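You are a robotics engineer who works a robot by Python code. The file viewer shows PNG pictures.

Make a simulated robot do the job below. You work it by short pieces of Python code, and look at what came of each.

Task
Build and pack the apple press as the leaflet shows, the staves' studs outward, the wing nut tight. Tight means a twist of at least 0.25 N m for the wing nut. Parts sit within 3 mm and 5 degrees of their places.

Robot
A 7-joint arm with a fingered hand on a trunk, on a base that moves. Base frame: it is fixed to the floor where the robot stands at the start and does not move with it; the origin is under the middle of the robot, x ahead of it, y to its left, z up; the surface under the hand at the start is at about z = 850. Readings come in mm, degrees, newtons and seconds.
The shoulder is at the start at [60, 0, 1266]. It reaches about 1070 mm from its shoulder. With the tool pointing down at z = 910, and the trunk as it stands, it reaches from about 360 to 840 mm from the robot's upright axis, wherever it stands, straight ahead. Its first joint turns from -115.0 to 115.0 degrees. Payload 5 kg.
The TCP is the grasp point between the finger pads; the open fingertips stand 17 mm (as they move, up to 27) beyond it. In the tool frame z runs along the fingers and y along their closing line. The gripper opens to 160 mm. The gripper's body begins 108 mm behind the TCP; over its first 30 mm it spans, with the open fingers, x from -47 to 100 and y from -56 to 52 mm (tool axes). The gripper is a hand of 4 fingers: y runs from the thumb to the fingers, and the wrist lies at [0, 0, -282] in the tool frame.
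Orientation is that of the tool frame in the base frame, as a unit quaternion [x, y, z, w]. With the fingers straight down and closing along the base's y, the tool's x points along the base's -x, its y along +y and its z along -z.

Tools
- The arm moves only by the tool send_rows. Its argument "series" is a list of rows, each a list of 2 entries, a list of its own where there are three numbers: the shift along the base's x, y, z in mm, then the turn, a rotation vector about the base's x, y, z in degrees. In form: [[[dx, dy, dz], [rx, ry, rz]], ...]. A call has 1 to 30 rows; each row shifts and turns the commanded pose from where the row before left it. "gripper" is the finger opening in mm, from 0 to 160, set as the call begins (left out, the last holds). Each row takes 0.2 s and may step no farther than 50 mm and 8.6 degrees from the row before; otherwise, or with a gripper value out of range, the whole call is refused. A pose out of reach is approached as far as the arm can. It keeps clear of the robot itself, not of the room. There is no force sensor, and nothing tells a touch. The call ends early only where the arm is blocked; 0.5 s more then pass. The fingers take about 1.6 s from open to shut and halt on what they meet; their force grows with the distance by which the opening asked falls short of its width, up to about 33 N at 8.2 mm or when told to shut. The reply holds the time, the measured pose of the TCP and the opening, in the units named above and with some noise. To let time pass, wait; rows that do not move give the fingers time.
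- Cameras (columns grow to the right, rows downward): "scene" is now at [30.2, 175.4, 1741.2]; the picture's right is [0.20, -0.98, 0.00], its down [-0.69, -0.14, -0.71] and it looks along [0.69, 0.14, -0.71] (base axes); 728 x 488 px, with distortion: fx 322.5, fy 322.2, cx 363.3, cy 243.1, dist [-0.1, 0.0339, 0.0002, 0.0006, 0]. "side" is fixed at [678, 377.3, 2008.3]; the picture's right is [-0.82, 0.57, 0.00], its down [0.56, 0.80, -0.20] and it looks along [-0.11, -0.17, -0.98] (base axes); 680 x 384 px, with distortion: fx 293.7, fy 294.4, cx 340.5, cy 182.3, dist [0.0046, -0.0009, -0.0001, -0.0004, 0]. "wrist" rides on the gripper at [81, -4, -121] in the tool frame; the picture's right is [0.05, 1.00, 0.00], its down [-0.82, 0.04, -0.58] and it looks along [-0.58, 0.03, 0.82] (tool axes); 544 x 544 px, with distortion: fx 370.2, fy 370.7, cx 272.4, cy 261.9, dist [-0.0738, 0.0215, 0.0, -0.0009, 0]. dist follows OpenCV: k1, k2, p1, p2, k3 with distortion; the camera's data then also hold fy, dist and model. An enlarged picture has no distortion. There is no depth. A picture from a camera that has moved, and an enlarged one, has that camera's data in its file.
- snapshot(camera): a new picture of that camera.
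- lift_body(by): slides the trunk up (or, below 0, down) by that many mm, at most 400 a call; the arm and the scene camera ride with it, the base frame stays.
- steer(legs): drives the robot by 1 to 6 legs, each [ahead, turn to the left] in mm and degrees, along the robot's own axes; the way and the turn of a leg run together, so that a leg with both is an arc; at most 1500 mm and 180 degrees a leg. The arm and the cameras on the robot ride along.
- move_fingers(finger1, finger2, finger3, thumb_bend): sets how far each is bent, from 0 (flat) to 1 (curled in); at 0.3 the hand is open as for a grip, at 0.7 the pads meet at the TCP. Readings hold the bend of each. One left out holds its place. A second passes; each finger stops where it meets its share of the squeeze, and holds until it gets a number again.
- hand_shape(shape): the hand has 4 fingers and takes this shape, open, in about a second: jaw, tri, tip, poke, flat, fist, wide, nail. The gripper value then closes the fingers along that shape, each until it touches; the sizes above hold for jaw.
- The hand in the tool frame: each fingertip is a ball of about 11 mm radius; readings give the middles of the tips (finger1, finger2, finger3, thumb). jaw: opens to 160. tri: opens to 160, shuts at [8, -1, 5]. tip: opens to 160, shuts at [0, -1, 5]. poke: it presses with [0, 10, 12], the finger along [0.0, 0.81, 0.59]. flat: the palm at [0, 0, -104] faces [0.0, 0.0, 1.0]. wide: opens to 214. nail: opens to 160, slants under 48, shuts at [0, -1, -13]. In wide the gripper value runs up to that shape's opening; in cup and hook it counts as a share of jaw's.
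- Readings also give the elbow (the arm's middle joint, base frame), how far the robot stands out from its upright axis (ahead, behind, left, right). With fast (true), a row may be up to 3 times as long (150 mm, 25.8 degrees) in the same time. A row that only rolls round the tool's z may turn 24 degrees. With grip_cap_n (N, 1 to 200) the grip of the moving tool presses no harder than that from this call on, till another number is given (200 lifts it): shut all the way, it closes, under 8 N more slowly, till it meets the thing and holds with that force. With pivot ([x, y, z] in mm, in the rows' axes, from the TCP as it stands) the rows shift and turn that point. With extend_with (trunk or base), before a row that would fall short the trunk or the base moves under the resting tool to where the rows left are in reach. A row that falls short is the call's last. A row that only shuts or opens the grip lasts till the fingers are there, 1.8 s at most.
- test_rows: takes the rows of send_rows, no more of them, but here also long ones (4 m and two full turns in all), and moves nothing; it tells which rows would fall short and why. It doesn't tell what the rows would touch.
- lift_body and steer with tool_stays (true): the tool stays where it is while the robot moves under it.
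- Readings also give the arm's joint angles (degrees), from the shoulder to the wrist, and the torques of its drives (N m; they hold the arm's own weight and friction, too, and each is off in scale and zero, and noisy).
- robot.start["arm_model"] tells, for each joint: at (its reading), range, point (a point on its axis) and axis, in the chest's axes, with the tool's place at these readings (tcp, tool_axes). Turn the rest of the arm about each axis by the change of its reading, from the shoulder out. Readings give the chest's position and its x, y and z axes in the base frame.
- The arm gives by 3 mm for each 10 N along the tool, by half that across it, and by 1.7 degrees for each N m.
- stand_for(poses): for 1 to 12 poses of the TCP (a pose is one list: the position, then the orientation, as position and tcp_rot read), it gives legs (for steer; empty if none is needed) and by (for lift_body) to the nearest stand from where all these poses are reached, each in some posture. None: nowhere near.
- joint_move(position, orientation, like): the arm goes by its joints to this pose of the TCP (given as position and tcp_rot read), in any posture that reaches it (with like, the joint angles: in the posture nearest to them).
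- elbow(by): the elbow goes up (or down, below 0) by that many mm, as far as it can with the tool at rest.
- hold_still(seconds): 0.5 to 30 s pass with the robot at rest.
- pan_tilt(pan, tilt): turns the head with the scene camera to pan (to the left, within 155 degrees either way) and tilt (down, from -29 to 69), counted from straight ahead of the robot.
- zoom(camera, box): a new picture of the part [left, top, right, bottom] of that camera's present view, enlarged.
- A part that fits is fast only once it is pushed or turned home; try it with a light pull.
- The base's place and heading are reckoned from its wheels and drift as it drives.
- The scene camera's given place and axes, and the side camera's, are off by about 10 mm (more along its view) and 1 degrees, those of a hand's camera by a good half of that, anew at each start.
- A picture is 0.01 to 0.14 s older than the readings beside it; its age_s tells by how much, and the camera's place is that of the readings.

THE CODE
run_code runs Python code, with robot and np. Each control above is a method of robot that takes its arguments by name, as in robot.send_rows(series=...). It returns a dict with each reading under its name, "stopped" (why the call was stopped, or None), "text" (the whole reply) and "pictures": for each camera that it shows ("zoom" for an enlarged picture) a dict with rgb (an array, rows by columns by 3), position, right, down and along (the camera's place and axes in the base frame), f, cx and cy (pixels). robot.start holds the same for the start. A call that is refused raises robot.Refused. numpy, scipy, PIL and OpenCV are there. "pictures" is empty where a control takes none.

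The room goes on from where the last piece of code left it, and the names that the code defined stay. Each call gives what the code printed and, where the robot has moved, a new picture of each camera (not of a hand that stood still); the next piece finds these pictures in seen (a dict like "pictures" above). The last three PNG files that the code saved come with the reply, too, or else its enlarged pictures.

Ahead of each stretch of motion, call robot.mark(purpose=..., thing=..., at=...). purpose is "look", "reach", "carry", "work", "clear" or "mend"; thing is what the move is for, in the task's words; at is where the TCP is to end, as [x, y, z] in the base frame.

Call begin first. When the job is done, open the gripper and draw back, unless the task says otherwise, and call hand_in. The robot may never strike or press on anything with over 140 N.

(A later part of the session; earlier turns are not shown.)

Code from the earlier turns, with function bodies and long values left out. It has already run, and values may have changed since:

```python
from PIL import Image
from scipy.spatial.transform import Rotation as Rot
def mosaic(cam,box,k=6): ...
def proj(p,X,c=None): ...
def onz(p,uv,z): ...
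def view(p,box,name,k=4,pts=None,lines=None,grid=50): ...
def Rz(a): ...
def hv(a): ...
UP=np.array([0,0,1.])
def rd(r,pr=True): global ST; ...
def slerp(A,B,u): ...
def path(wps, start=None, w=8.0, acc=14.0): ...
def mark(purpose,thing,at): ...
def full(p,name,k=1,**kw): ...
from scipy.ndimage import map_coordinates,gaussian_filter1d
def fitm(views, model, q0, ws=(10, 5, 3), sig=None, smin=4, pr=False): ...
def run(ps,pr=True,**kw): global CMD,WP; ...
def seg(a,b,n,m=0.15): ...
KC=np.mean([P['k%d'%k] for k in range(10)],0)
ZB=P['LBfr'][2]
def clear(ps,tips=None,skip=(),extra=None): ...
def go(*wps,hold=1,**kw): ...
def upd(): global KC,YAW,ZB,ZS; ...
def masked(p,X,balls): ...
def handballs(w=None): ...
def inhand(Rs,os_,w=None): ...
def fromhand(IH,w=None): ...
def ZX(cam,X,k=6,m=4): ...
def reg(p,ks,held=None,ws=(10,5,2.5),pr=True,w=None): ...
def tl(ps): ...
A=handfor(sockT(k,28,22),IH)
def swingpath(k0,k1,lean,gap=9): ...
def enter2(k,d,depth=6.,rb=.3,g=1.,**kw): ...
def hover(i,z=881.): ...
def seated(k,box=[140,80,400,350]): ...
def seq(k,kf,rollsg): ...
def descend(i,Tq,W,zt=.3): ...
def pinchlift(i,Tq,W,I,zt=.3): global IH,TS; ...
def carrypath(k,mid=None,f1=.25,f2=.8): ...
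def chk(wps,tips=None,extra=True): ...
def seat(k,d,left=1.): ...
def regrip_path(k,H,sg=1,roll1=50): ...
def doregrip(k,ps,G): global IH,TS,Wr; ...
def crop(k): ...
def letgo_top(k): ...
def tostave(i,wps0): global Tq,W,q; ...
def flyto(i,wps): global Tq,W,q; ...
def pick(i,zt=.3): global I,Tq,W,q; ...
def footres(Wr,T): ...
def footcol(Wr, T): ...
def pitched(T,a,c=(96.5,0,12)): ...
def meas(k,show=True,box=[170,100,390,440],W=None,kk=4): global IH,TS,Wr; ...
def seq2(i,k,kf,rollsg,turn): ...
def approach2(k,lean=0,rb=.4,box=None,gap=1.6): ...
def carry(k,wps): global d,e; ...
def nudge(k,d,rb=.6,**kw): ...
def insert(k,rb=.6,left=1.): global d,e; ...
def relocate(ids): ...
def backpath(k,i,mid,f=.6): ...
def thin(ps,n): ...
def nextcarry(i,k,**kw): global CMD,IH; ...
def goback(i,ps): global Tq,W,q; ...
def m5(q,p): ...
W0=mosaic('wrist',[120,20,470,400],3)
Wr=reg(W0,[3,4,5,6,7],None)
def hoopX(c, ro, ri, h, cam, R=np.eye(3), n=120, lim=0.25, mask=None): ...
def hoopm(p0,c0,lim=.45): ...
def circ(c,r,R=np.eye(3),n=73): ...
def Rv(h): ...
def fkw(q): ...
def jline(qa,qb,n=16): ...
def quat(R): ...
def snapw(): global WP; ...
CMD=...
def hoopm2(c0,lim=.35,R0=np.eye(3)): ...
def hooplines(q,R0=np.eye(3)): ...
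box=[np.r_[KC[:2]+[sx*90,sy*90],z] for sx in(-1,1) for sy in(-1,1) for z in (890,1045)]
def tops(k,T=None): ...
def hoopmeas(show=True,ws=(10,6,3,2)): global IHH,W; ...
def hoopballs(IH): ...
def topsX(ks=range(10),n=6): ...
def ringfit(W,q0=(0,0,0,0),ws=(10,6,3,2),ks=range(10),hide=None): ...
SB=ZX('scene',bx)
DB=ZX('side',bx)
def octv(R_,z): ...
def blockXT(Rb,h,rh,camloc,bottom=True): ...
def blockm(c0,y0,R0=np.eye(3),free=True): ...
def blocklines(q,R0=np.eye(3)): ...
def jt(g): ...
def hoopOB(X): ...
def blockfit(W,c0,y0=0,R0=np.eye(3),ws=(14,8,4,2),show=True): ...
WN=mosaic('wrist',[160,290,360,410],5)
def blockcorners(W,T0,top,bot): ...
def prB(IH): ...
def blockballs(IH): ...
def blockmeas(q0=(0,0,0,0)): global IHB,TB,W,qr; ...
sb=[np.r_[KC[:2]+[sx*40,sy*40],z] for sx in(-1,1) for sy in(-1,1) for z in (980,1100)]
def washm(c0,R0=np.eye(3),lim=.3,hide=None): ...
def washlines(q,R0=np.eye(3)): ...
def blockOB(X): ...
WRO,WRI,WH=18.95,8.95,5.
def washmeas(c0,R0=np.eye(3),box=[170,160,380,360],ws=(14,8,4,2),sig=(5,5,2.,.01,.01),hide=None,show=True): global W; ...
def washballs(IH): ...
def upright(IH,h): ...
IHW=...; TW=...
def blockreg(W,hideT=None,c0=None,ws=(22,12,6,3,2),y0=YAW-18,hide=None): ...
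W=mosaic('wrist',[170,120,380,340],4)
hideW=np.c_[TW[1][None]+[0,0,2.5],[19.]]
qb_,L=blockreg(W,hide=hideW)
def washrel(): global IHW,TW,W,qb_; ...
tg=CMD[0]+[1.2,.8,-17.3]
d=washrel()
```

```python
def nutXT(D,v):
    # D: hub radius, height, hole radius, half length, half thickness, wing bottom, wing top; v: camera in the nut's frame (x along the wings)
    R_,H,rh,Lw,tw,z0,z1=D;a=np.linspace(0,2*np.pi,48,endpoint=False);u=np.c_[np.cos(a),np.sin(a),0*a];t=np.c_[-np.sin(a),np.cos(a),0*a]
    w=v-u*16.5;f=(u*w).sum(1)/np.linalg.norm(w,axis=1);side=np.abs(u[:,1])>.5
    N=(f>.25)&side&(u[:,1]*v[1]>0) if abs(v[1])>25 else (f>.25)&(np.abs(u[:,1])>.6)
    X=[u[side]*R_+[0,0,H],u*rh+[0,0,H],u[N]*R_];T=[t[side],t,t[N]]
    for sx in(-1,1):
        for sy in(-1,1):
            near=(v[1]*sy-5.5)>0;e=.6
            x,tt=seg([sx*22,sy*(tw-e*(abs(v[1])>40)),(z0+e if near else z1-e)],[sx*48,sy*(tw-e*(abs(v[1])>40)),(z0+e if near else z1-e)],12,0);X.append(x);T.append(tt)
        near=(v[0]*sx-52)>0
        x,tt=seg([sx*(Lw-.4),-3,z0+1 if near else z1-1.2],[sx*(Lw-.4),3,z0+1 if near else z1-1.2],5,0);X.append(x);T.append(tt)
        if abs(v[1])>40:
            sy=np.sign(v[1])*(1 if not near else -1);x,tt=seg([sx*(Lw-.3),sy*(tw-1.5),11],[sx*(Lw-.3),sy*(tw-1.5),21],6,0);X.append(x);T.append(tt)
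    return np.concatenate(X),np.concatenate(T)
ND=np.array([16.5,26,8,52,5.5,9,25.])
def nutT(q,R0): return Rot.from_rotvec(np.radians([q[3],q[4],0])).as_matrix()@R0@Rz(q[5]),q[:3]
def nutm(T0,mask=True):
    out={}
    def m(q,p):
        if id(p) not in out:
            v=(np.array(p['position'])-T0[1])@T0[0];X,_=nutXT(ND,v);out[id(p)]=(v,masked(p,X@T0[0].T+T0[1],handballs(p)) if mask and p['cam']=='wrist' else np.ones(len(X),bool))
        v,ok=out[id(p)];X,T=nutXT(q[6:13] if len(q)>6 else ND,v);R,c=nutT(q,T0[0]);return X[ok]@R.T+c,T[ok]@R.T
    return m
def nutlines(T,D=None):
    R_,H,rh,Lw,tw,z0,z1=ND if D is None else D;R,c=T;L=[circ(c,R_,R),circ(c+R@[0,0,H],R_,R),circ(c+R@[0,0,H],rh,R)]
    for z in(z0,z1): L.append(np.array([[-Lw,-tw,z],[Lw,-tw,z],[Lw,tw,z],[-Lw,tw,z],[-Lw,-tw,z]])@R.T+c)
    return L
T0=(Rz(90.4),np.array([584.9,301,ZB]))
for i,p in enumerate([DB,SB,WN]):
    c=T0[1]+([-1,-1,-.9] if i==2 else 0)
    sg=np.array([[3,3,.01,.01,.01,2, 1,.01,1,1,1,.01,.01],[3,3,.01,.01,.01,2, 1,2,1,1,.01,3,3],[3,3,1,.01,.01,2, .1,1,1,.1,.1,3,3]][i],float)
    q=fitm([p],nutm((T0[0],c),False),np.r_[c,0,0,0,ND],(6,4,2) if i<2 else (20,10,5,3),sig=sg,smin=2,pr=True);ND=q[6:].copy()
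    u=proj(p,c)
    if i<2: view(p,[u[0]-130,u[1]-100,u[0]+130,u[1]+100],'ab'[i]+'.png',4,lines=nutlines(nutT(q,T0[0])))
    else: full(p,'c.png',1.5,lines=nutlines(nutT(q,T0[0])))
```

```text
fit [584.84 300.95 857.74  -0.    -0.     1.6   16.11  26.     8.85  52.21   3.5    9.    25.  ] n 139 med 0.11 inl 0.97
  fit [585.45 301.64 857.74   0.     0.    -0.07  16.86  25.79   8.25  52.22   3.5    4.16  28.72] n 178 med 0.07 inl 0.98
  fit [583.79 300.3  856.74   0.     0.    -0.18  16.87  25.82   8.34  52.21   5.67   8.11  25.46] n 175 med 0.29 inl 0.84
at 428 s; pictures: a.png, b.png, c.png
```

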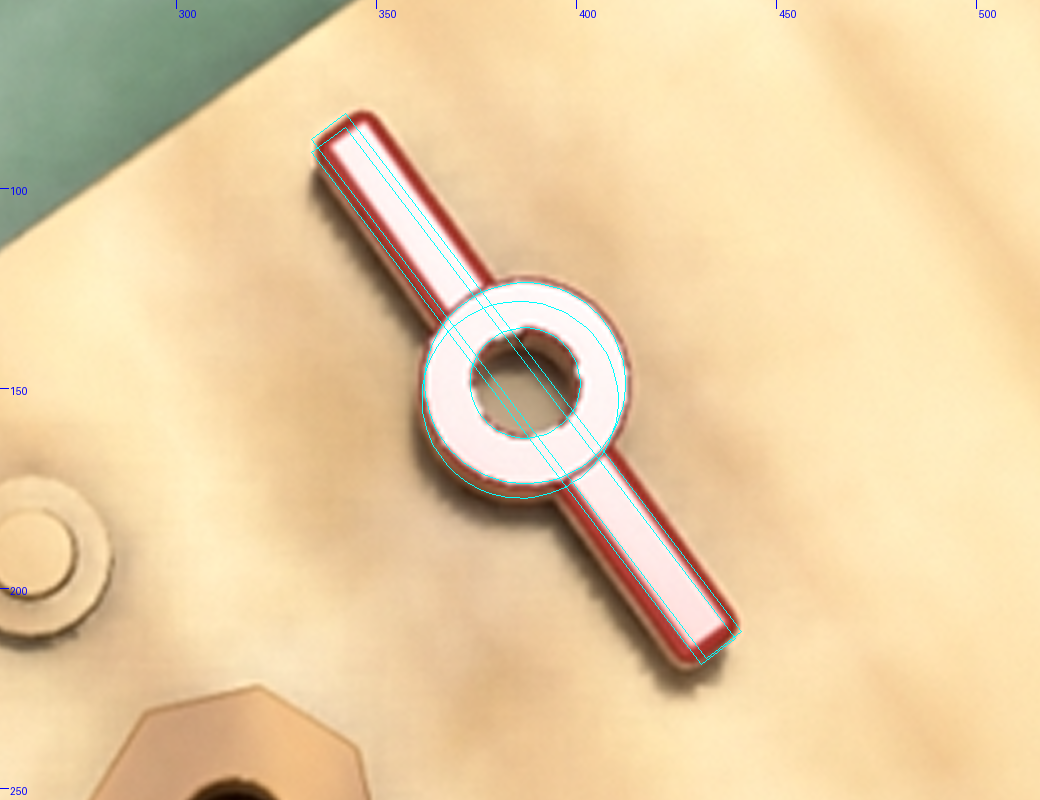

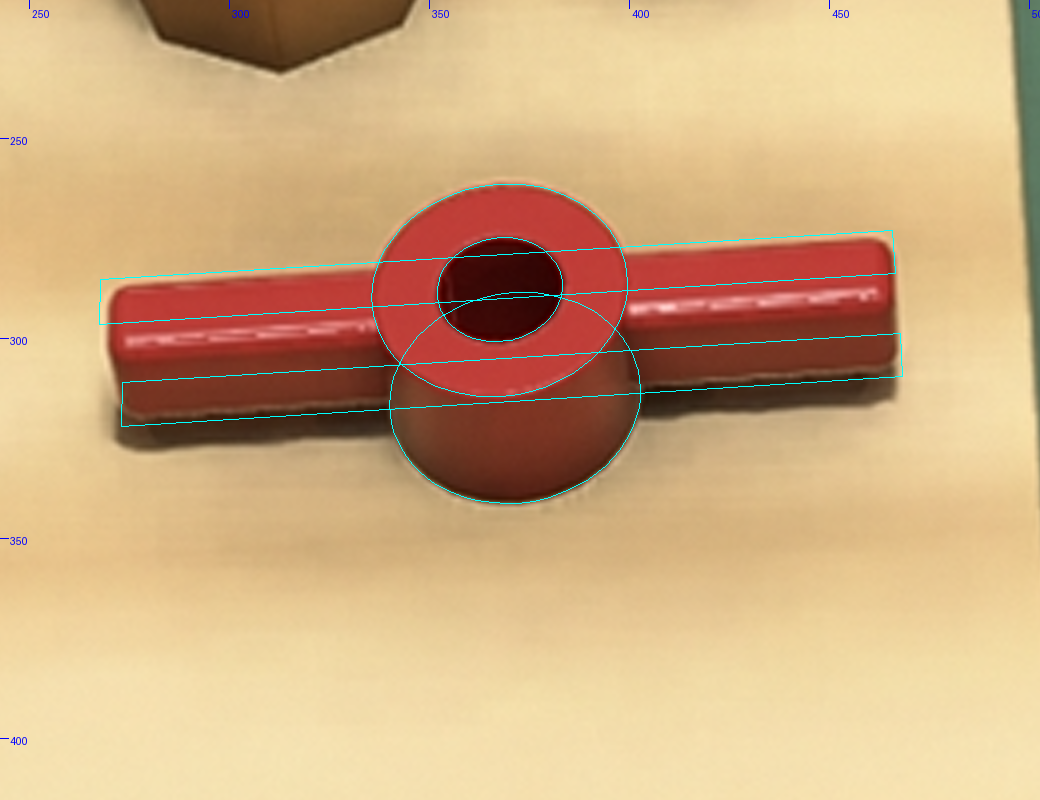

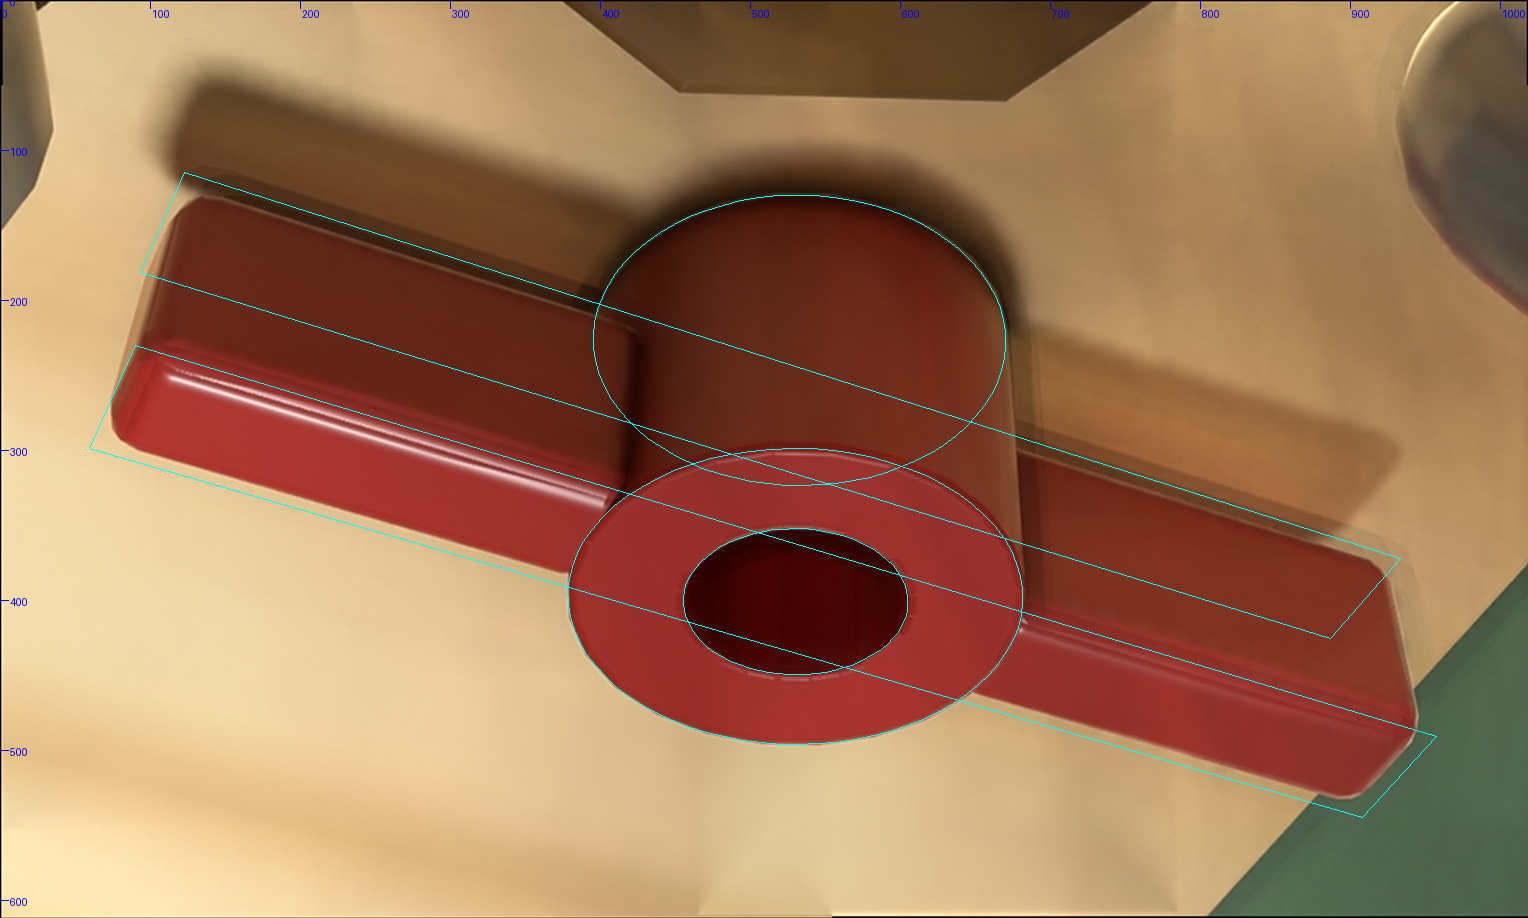

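```python
ND=np.array([16.9,25.9,8.35,52,5.5,8.3,25.3])
Wr0=reg(W0,[3,4,5,6,7],None,pr=False)
side_=np.cross(UP,np.r_[KC[:2],0]-Wr0['position']*[1,1,0]);side_/=np.linalg.norm(side_)
zs=np.arange(990,1036,.05);im=Wr0['rgb'].astype(np.float32).mean(2)
out=[]
for rr in np.arange(-10,10.01,.05):
    uv=proj(Wr0,np.r_[KC[:2],0]+side_*rr+zs[:,None]*UP);out.append(map_coordinates(im,uv.T[::-1],order=1))
A=np.array(out).T[::-1];Image.fromarray(A.astype(np.uint8)).save('a.png')
for col in (50,345):
    s=A[:400,col-6:col+6].mean(1);s=s-gaussian_filter1d(s,40);ps_=np.arange(2,5,.01);print(ps_[np.argmax([abs((s*np.exp(2j*np.pi*np.arange(len(s))*.05/p_)).sum()) for p_ in ps_])])
print(ST["joints allow a turn about the tool's z of"],ST['joint angles'])
```

```text
Traceback (most recent call last):
  File "code219", line 3, in <module>
    Wr0=reg(W0,[3,4,5,6,7],None,pr=False)
  File "code65", line 11, in reg
    U,T=ringX(ks);X=U+np.r_[KC[:2],ZS];ok=~hidden(p,X,held)&masked(p,X,handballs(w));U,T=U[ok],T[ok];c=np.r_[KC[:2],ZS]
                                           ~~~~~~^^^^^^^^^^
  File "code65", line 8, in hidden
    for R,o in [sockT(k,-21.3) for k in PLACED]+([held] if held else []): bad|=box(o+R@[67.5,0,4.5],R,np.array([68.5,16,5.5]))(Q)<0
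                                                                               ~~~^^^^^^^^^^^^^^^^^^^^^^^^^^^^^^^^^^^^^^^^^^^^
TypeError: 'list' object is not callable
at 428 s; pictures: none, as the robot has not moved
```

```python
PBOX=box
def box(c,R,h):
    def f(X):
        d=np.abs((X-c)@R)-h;return np.linalg.norm(np.maximum(d,0),axis=1)+np.minimum(d.max(1),0)
    return f
Wr0=Wr
side_=np.cross(UP,np.r_[KC[:2],0]-Wr0['position']*[1,1,0]);side_/=np.linalg.norm(side_)
zs=np.arange(990,1036,.05);im=Wr0['rgb'].astype(np.float32).mean(2)
out=[]
for rr in np.arange(-10,10.01,.05):
    uv=proj(Wr0,np.r_[KC[:2],0]+side_*rr+zs[:,None]*UP);out.append(map_coordinates(im,uv.T[::-1],order=1))
A=np.array(out).T[::-1];Image.fromarray(A.astype(np.uint8)).save('a.png')
for col in (50,345):
    s=A[:600,col-6:col+6].mean(1);s=s-gaussian_filter1d(s,40);ps_=np.arange(2,5,.01);print(ps_[np.argmax([abs((s*np.exp(2j*np.pi*np.arange(len(s))*.05/p_)).sum()) for p_ in ps_])])
print(ST["joints allow a turn about the tool's z of"],ST['joint angles'])
```

```text
2.7399999999999842
3.219999999999974
[330.0, -130.0] [63.6, 53.4, 45.5, 83.9, -59.0, 68.4, -46.6]
at 428 s; pictures: a.png
```

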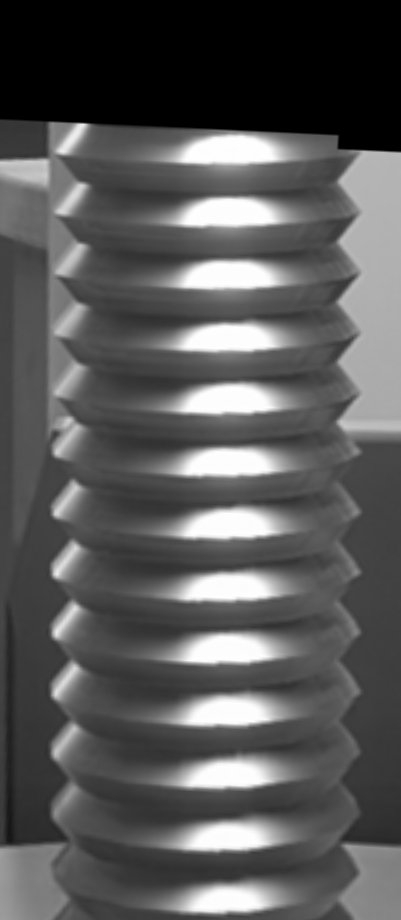

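```python
NC=np.array([585.,301.1,ZB])
up=(CMD[0]+[0,2,48],Rv(135))
Rg=Rv(180.3);tg=NC+[0,0,24]-Rg@[0,-1.3,0]
wps=[(up[0]+[-25,75,18],slerp(up[1],Rg,.2),40,60),(tg+[5,-18,120],Rg,45,70),(tg+[0,0,35],Rg,25,10),(tg,Rg,12)]
p1=[CMD,CMD]+path([(CMD[0]+[0,0,22],None,14,8),(up[0],up[1],22)]);p2=path(wps,start=up)
def tt(g,sp=(124,-15)): return [[30,*sp],[0,g/2+11,6],[-30,*sp],[0,-g/2-13,4]]
clear(p2[:5],tt(80));clear(p2[3:],tt(124));clear(p2[-1:],tt(104,(95,5)))
t=tl(p1+p2);print(len(p1),len(p2),t[:40])
if t.startswith('every'):
    mark('clear','washer',up[0]);r=run(p1,gripper=47.)
    W=mosaic('wrist',[170,120,380,340],4);full(W,'a.png',1.3)
```

```text
clear 5 {}
clear 12 {'table': (6.6, 11, [0.0, 73.0, 6.0]), 'nut': (7.1, 11, [0.0, -75.0, 4.0]), 'stands3': (15.7, 11, [-30.0, 124.0, -15.0])}
clear 1 {'stands3': (-3.4, 0, [-30.0, 95.0, 5.0]), 'nut': (-2.9, 0, [0.0, -65.0, 4.0]), 'table': (6.6, 0, [0.0, 63.0, 6.0])}
6 15 every row is in reach
fingertips at the 
t 430.4 stop None pos [703.6, -1.3, 1070.4] rot [0.382, 0.924, 0.0, 0.001] gap 48.2 nail 
 tips [[29.8, 123.1, -14.7], [0.2, 34.5, -12.2], [-30.4, 124.6, -14.6], [-0.5, -37.5, -13.3]] bend [0.02, 0.62, 0.02, 0.45] 
 q [63.0, 50.7, 47.3, 81.5, -60.4, 76.3, -54.7] tau [-1.08, -27.54, 7.21, -10.57, 0.16, -0.07, 0.09] trunk [25.0, 114.3, 1266.1]
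 rows 6 hand [ 703.06   -0.8  1069.64] err [0.16 0.99 1.28] [-0.02 -0.11 -0.02]
at 430 s; pictures: scene, wrist, side, a.png
```

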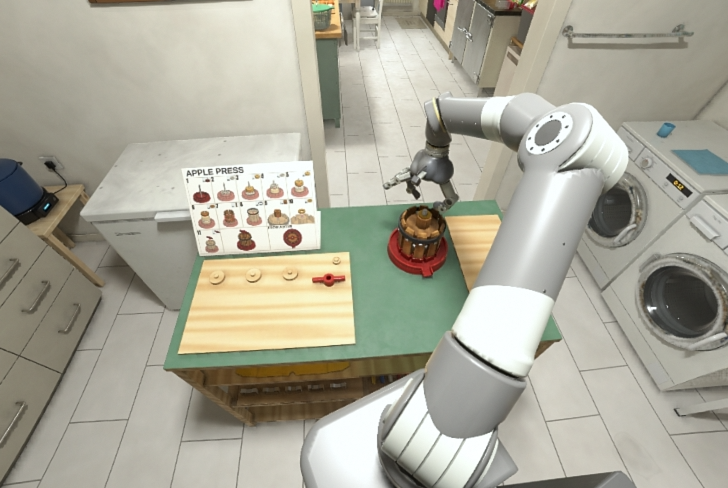

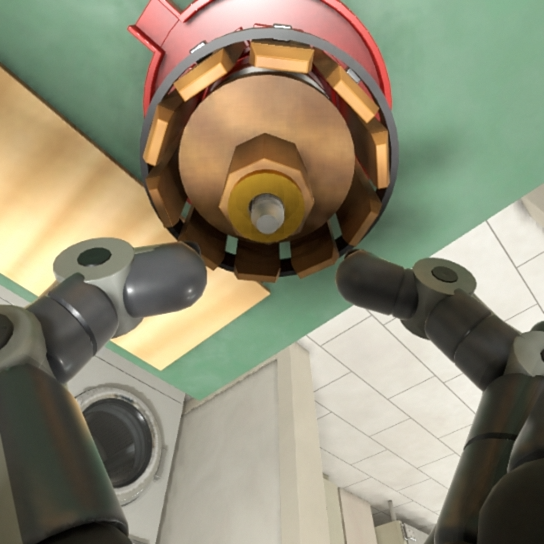

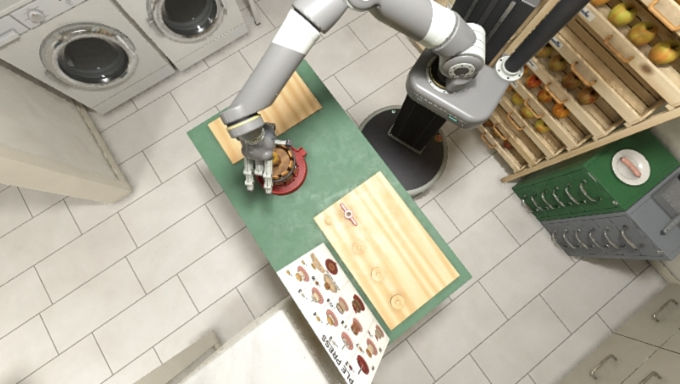

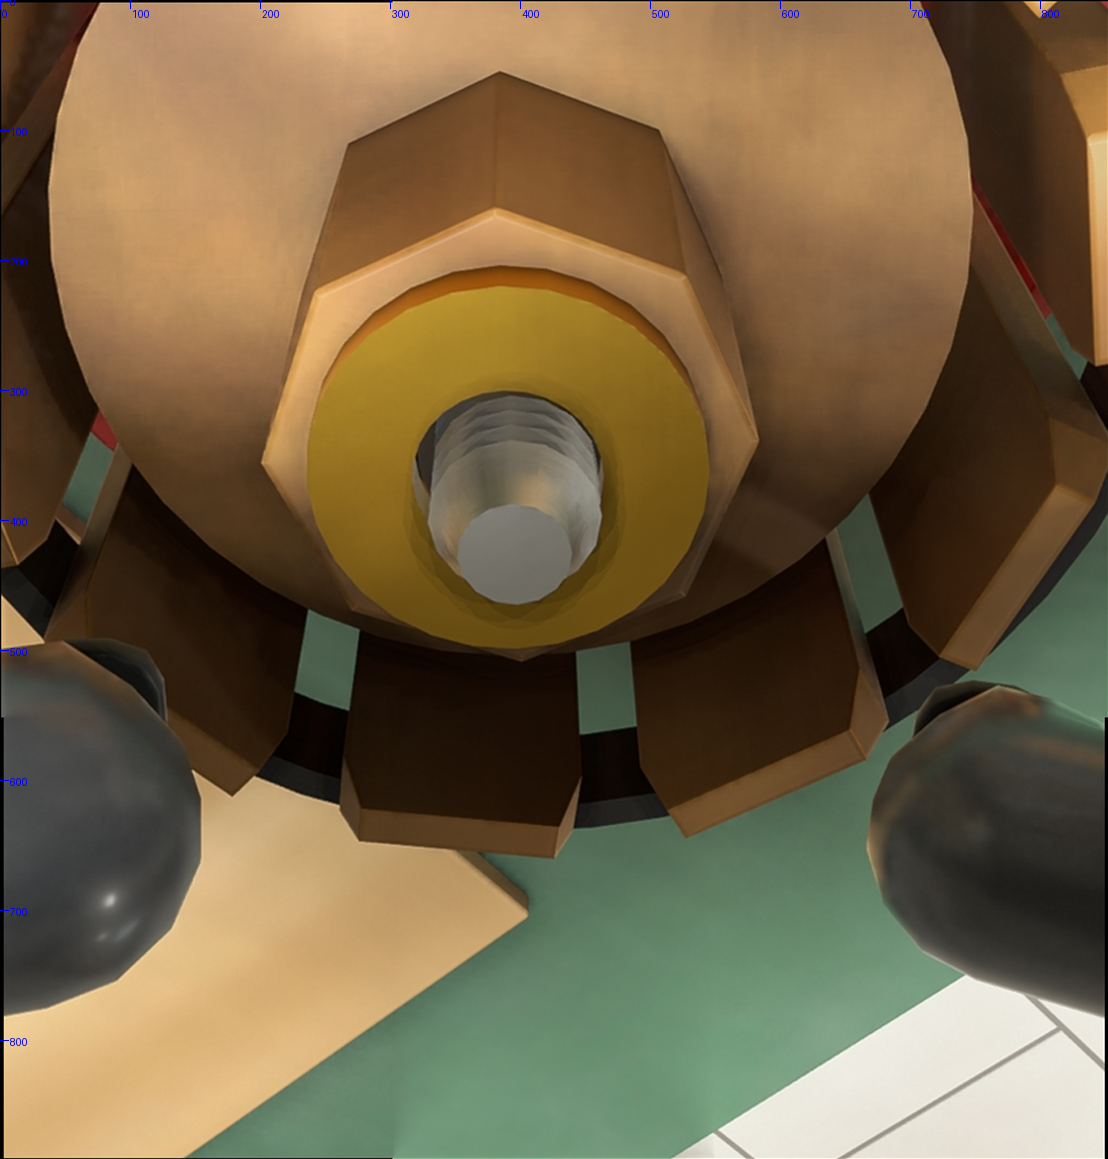

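```python
qb_,L=blockreg(W,hide=np.array([[*KC[:2],1027,13.]]))
S=ZX('scene',sb);D=ZX('side',sb)
def blockreg2(p,c0,ws=(5,3,2)):
    V=octv(24,0);X=[];T=[];y0=YAW-18
    v=(np.array(p['position'])-c0)@Rz(y0)
    for i in range(8):
        n=hv(45*i+22.5);f=v@n/np.linalg.norm(v)
        x,t=seg(V[i]+[0,0,41.9],V[i+1]+[0,0,41.9],8,.15)
        if f>-.25: X.append(x);T.append(t)
    X=np.concatenate(X);T=np.concatenate(T)
    return fitm([p],lambda q,p:(X@Rz(y0).T+np.r_[q,980],T@Rz(y0).T),c0[:2],ws,smin=1.5,pr=True)
qs=np.r_[blockreg2(S,np.r_[KC[:2],980]),980]
a=np.linspace(0,2*np.pi,30,endpoint=False);U=np.c_[np.cos(a),np.sin(a),0*a];TT_=np.c_[-np.sin(a),np.cos(a),0*a]
base={id(W):qb_[:3],id(S):qs}
qt=fitm([W,S],lambda q,p:(base[id(p)]+q[:3]+U*q[3],TT_),[0,0,63.5,4.7],(8,4,2),smin=1.5,pr=True)
qw=fitm([W],washm(qb_[:3]+[0,0,41.9],hide=np.array([[*qb_[:2],1037,8.]])),np.r_[qb_[:3]+[0,0,41.9],0,0,WRO,WRI,WH],(8,4,2),sig=np.r_[3,3,.01,.01,.01,.01,.01,.01],pr=True);print('washer rel block',qw[:3]-qb_[:3])
full(W,'a.png',1.4,lines=L+[circ(qb_[:3]+qt[:3],qt[3]),circ(qb_[:3]+qt[:3]-[0,0,8],7.8)]+washlines(qw))
u=proj(S,qs+[0,0,45]);view(S,[u[0]-100,u[1]-90,u[0]+100,u[1]+110],'b.png',5,lines=blocklines(np.r_[qs,0,0,YAW-18,24,41.9,8.9])+[circ(qs+qt[:3],qt[3])])
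```

```text
fit [701.81  -3.63 979.95   4.84] n 94 med 0.25 inl 0.93
  fit [702.01  -3.57] n 40 med 0.06 inl 1.0
  fit [-0.69  1.38 64.58  4.9 ] n 60 med 0.16 inl 0.9
  fit [ 701.97   -3.94 1021.85    0.      0.     18.91    8.95    5.  ] n 100 med 0.17 inl 0.97
washer rel block [ 0.16 -0.31 41.9 ]
at 430 s; pictures: a.png, b.png
```

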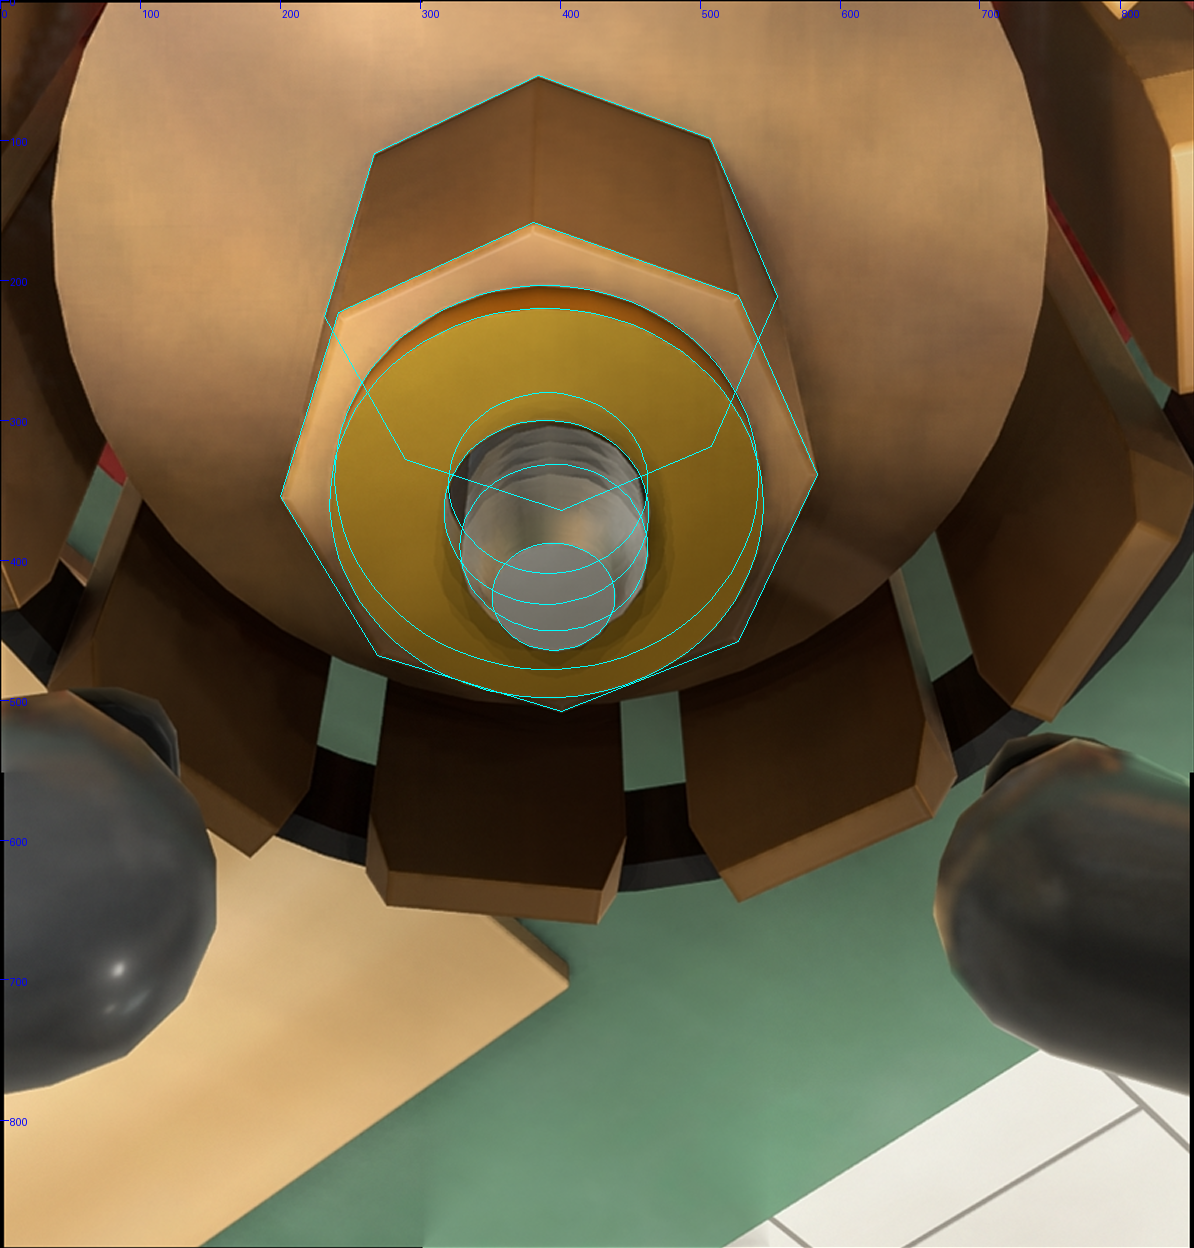

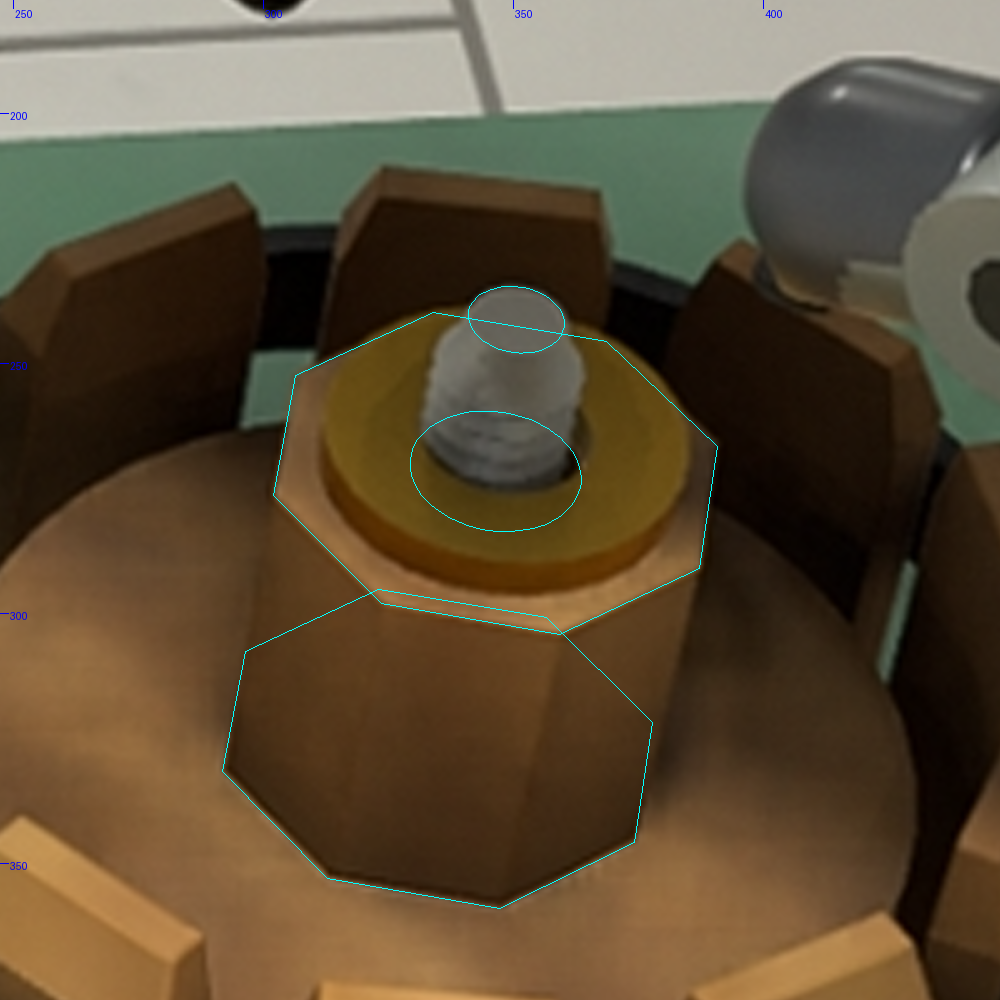

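```python
SPO=np.array([-.55,1.05,64.3])
mark('reach','wing nut',tg);run(p2+[p2[-1]],gripper=124.,grip_cap_n=14)
def nutmeas(T0,bx=[100,150,450,370],ws=(16,8,4,2),sig=(4,4,2,.01,.01,2),show=True,k=3):
    global W,TN,IHN
    W=mosaic('wrist',bx,k)
    q=fitm([W],nutm(T0),np.r_[T0[1],0,0,0],ws,sig=np.array(sig,float),smin=1.5,pr=True);TN=nutT(q,T0[0]);IHN=inhand(*TN,W)
    if show: full(W,'a.png',1.5,lines=nutlines(TN))
    print(' in hand',IHN[1],'wing az',np.degrees(np.arctan2(IHN[0][1,0],IHN[0][0,0])).round(2),'axis',np.degrees(IHN[0][:2,2]))
nutmeas((Rz(90.3),NC))
```

```text
t 434.3 stop None pos [584.5, 299.8, 883.6] rot [-0.002, 1.0, 0.001, 0.0] gap 121.4 nail 
 tips [[29.8, 123.1, -14.7], [0.1, 71.9, 6.3], [-30.4, 124.6, -14.6], [-0.4, -75.3, 4.1]] bend [0.02, 0.39, 0.02, 0.4] 
 q [38.7, 60.3, 45.5, 104.4, -75.6, 51.7, -41.1] tau [-0.96, -26.06, 8.9, -6.29, 0.31, -0.06, 0.03] trunk [25.2, 114.4, 1266.2]
 rows 16 hand [585.87 301.93 884.64] err [ 0.88 -0.47  2.9 ] [ 0.13 -0.02 -0.02]
  fit [585.4  302.64 857.71  -0.     0.     0.28] n 158 med 0.55 inl 0.77
 in hand [ 0.47  0.65 26.92] wing az 89.7 axis [-0.02  0.13]
at 434 s; pictures: scene, wrist, side, a.png
```

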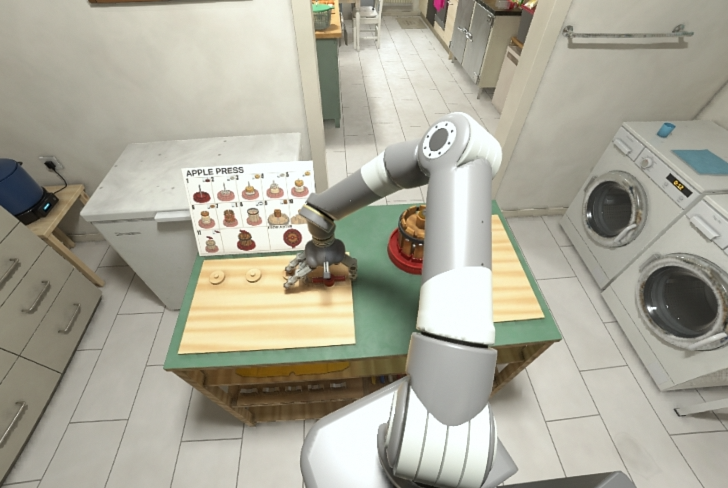

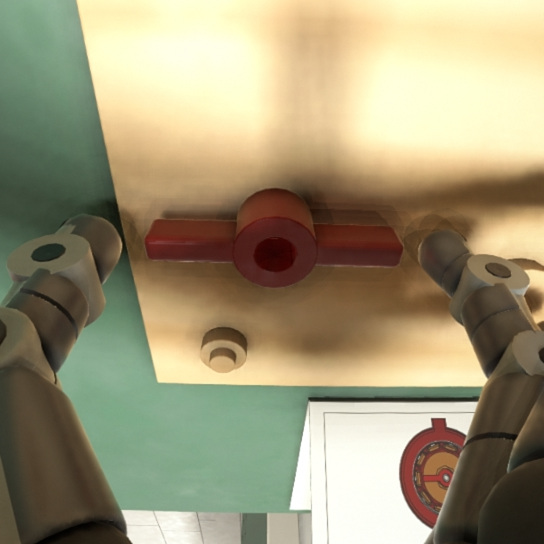

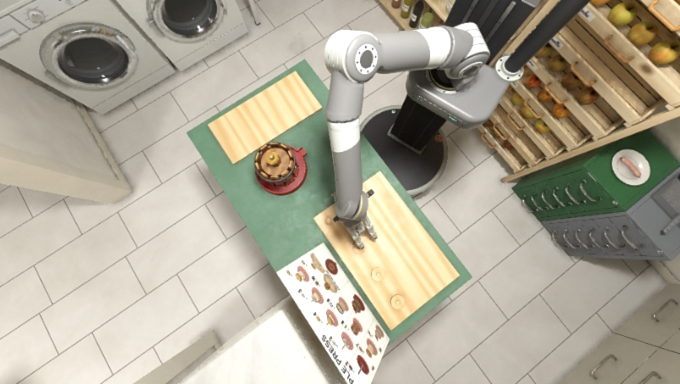

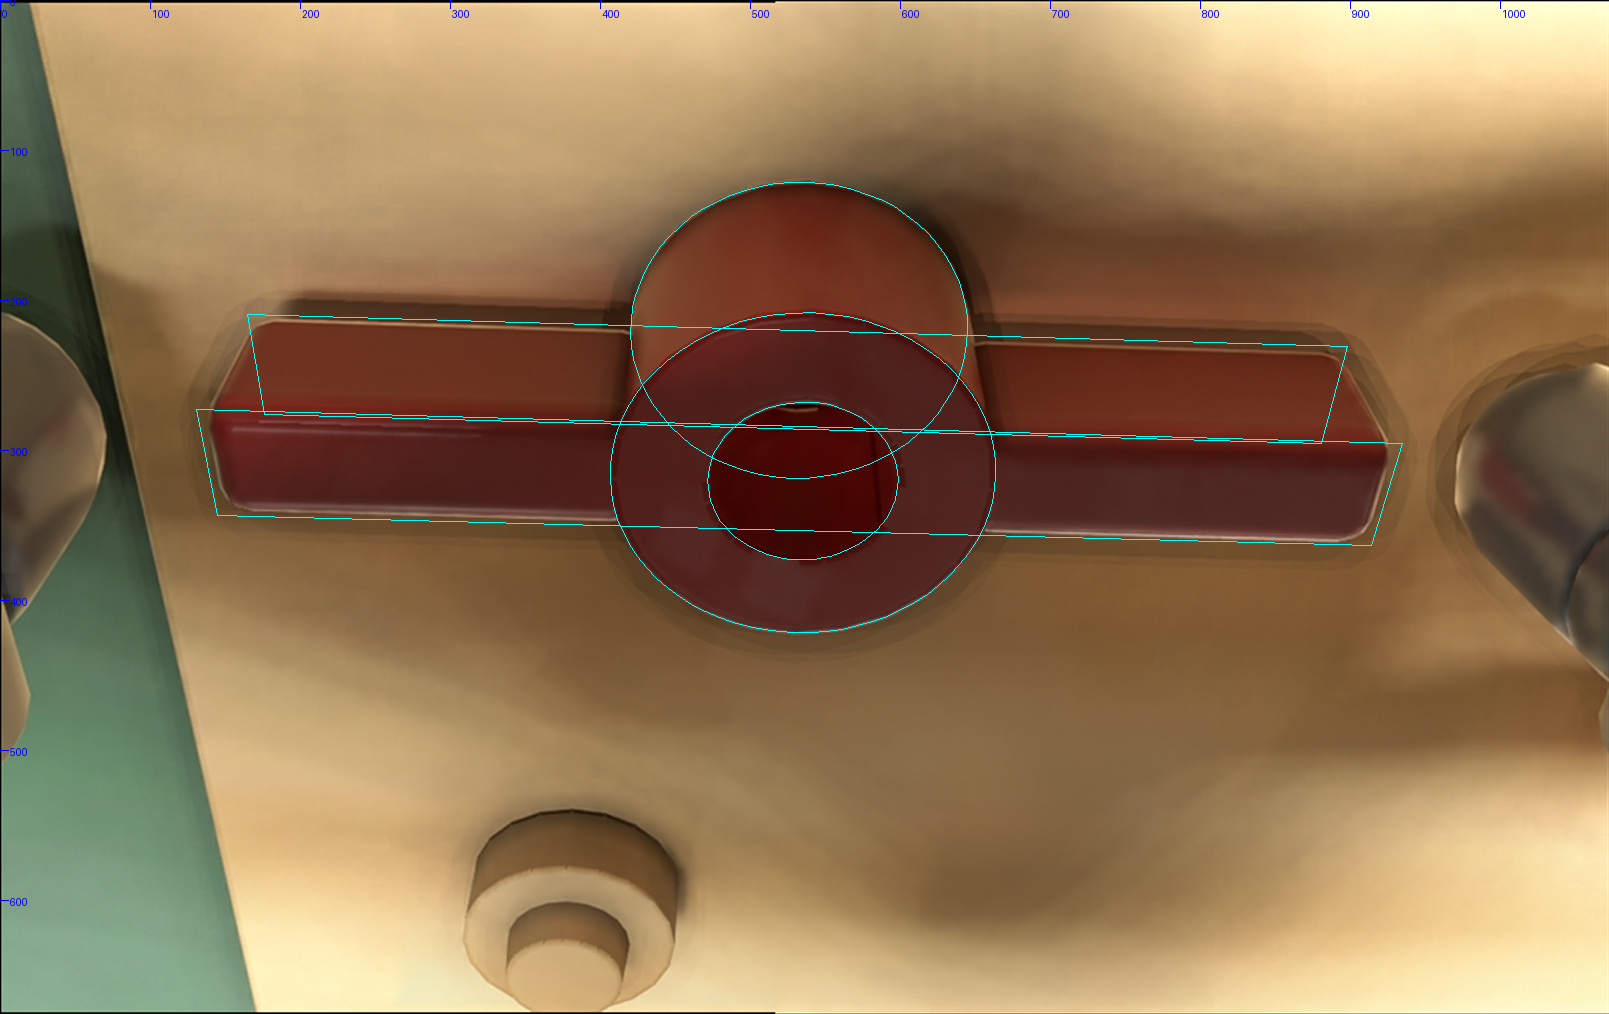

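```python
tg=CMD[0]+CMD[1]@[.2,1.,3.2]
mark('reach','wing nut',tg);run([(tg,CMD[1])]*2,gripper=112.)
nutmeas(TN,show=False)
if abs(IHN[1][0]-.3)<1.3 and 22.3<IHN[1][2]<25:
    mark('carry','wing nut',tg+[0,0,30])
    run([CMD,CMD]+[(tg+[0,0,z],CMD[1]) for z in(4,13,23,30)],gripper=88.,grip_cap_n=14)
    nutmeas(fromhand(IHN),sig=(4,4,3,4,4,2),ws=(24,14,8,4,2))
```

```text
t 435.1 stop None pos [584.4, 302.0, 880.1] rot [-0.002, 1.0, 0.001, 0.0] gap 110.9 nail 
 tips [[29.9, 123.4, -14.7], [0.6, 63.1, 6.9], [-30.4, 123.9, -14.0], [0.0, -69.0, 5.5]] bend [0.02, 0.44, 0.02, 0.41] 
 q [38.7, 61.1, 45.8, 104.2, -76.7, 52.0, -40.5] tau [-0.95, -26.08, 8.94, -5.87, 0.21, -0.24, 0.05] trunk [25.2, 114.3, 1265.9]
 rows 2 hand [584.3  302.93 881.28] err [-0.49 -0.47  2.74] [ 0.11  0.02 -0.07]
  fit [584.52 301.66 858.68  -0.     0.    -0.95] n 147 med 0.48 inl 0.8
 in hand [-0.22 -1.31 22.59] wing az 90.6 axis [0.02 0.11]
t 437.4 stop None pos [583.8, 303.4, 910.9] rot [-0.002, 1.0, 0.002, 0.0] gap 109.4 nail 
 tips [[29.8, 99.1, 3.1], [0.1, 58.4, 5.6], [-31.1, 98.7, 3.1], [0.2, -62.5, 4.1]] bend [0.23, 0.46, 0.23, 0.41] 
 q [39.8, 57.9, 47.8, 105.4, -74.3, 53.9, -42.4] tau [-0.45, -26.09, 8.92, -7.12, 0.32, 0.0, -0.01] trunk [25.3, 114.4, 1265.9]
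 rows 6 hand [584.61 304.45 910.87] err [-0.18  1.05  2.33] [ 0.21 -0.04  0.03]
  fit [583.92 302.65 889.72  -0.85   0.81   0.38] n 133 med 0.36 inl 0.88
 in hand [ 0.72 -1.87 21.15] wing az 90.22 axis [-0.8   0.96]
at 437 s; pictures: scene, wrist, side, a.png
```

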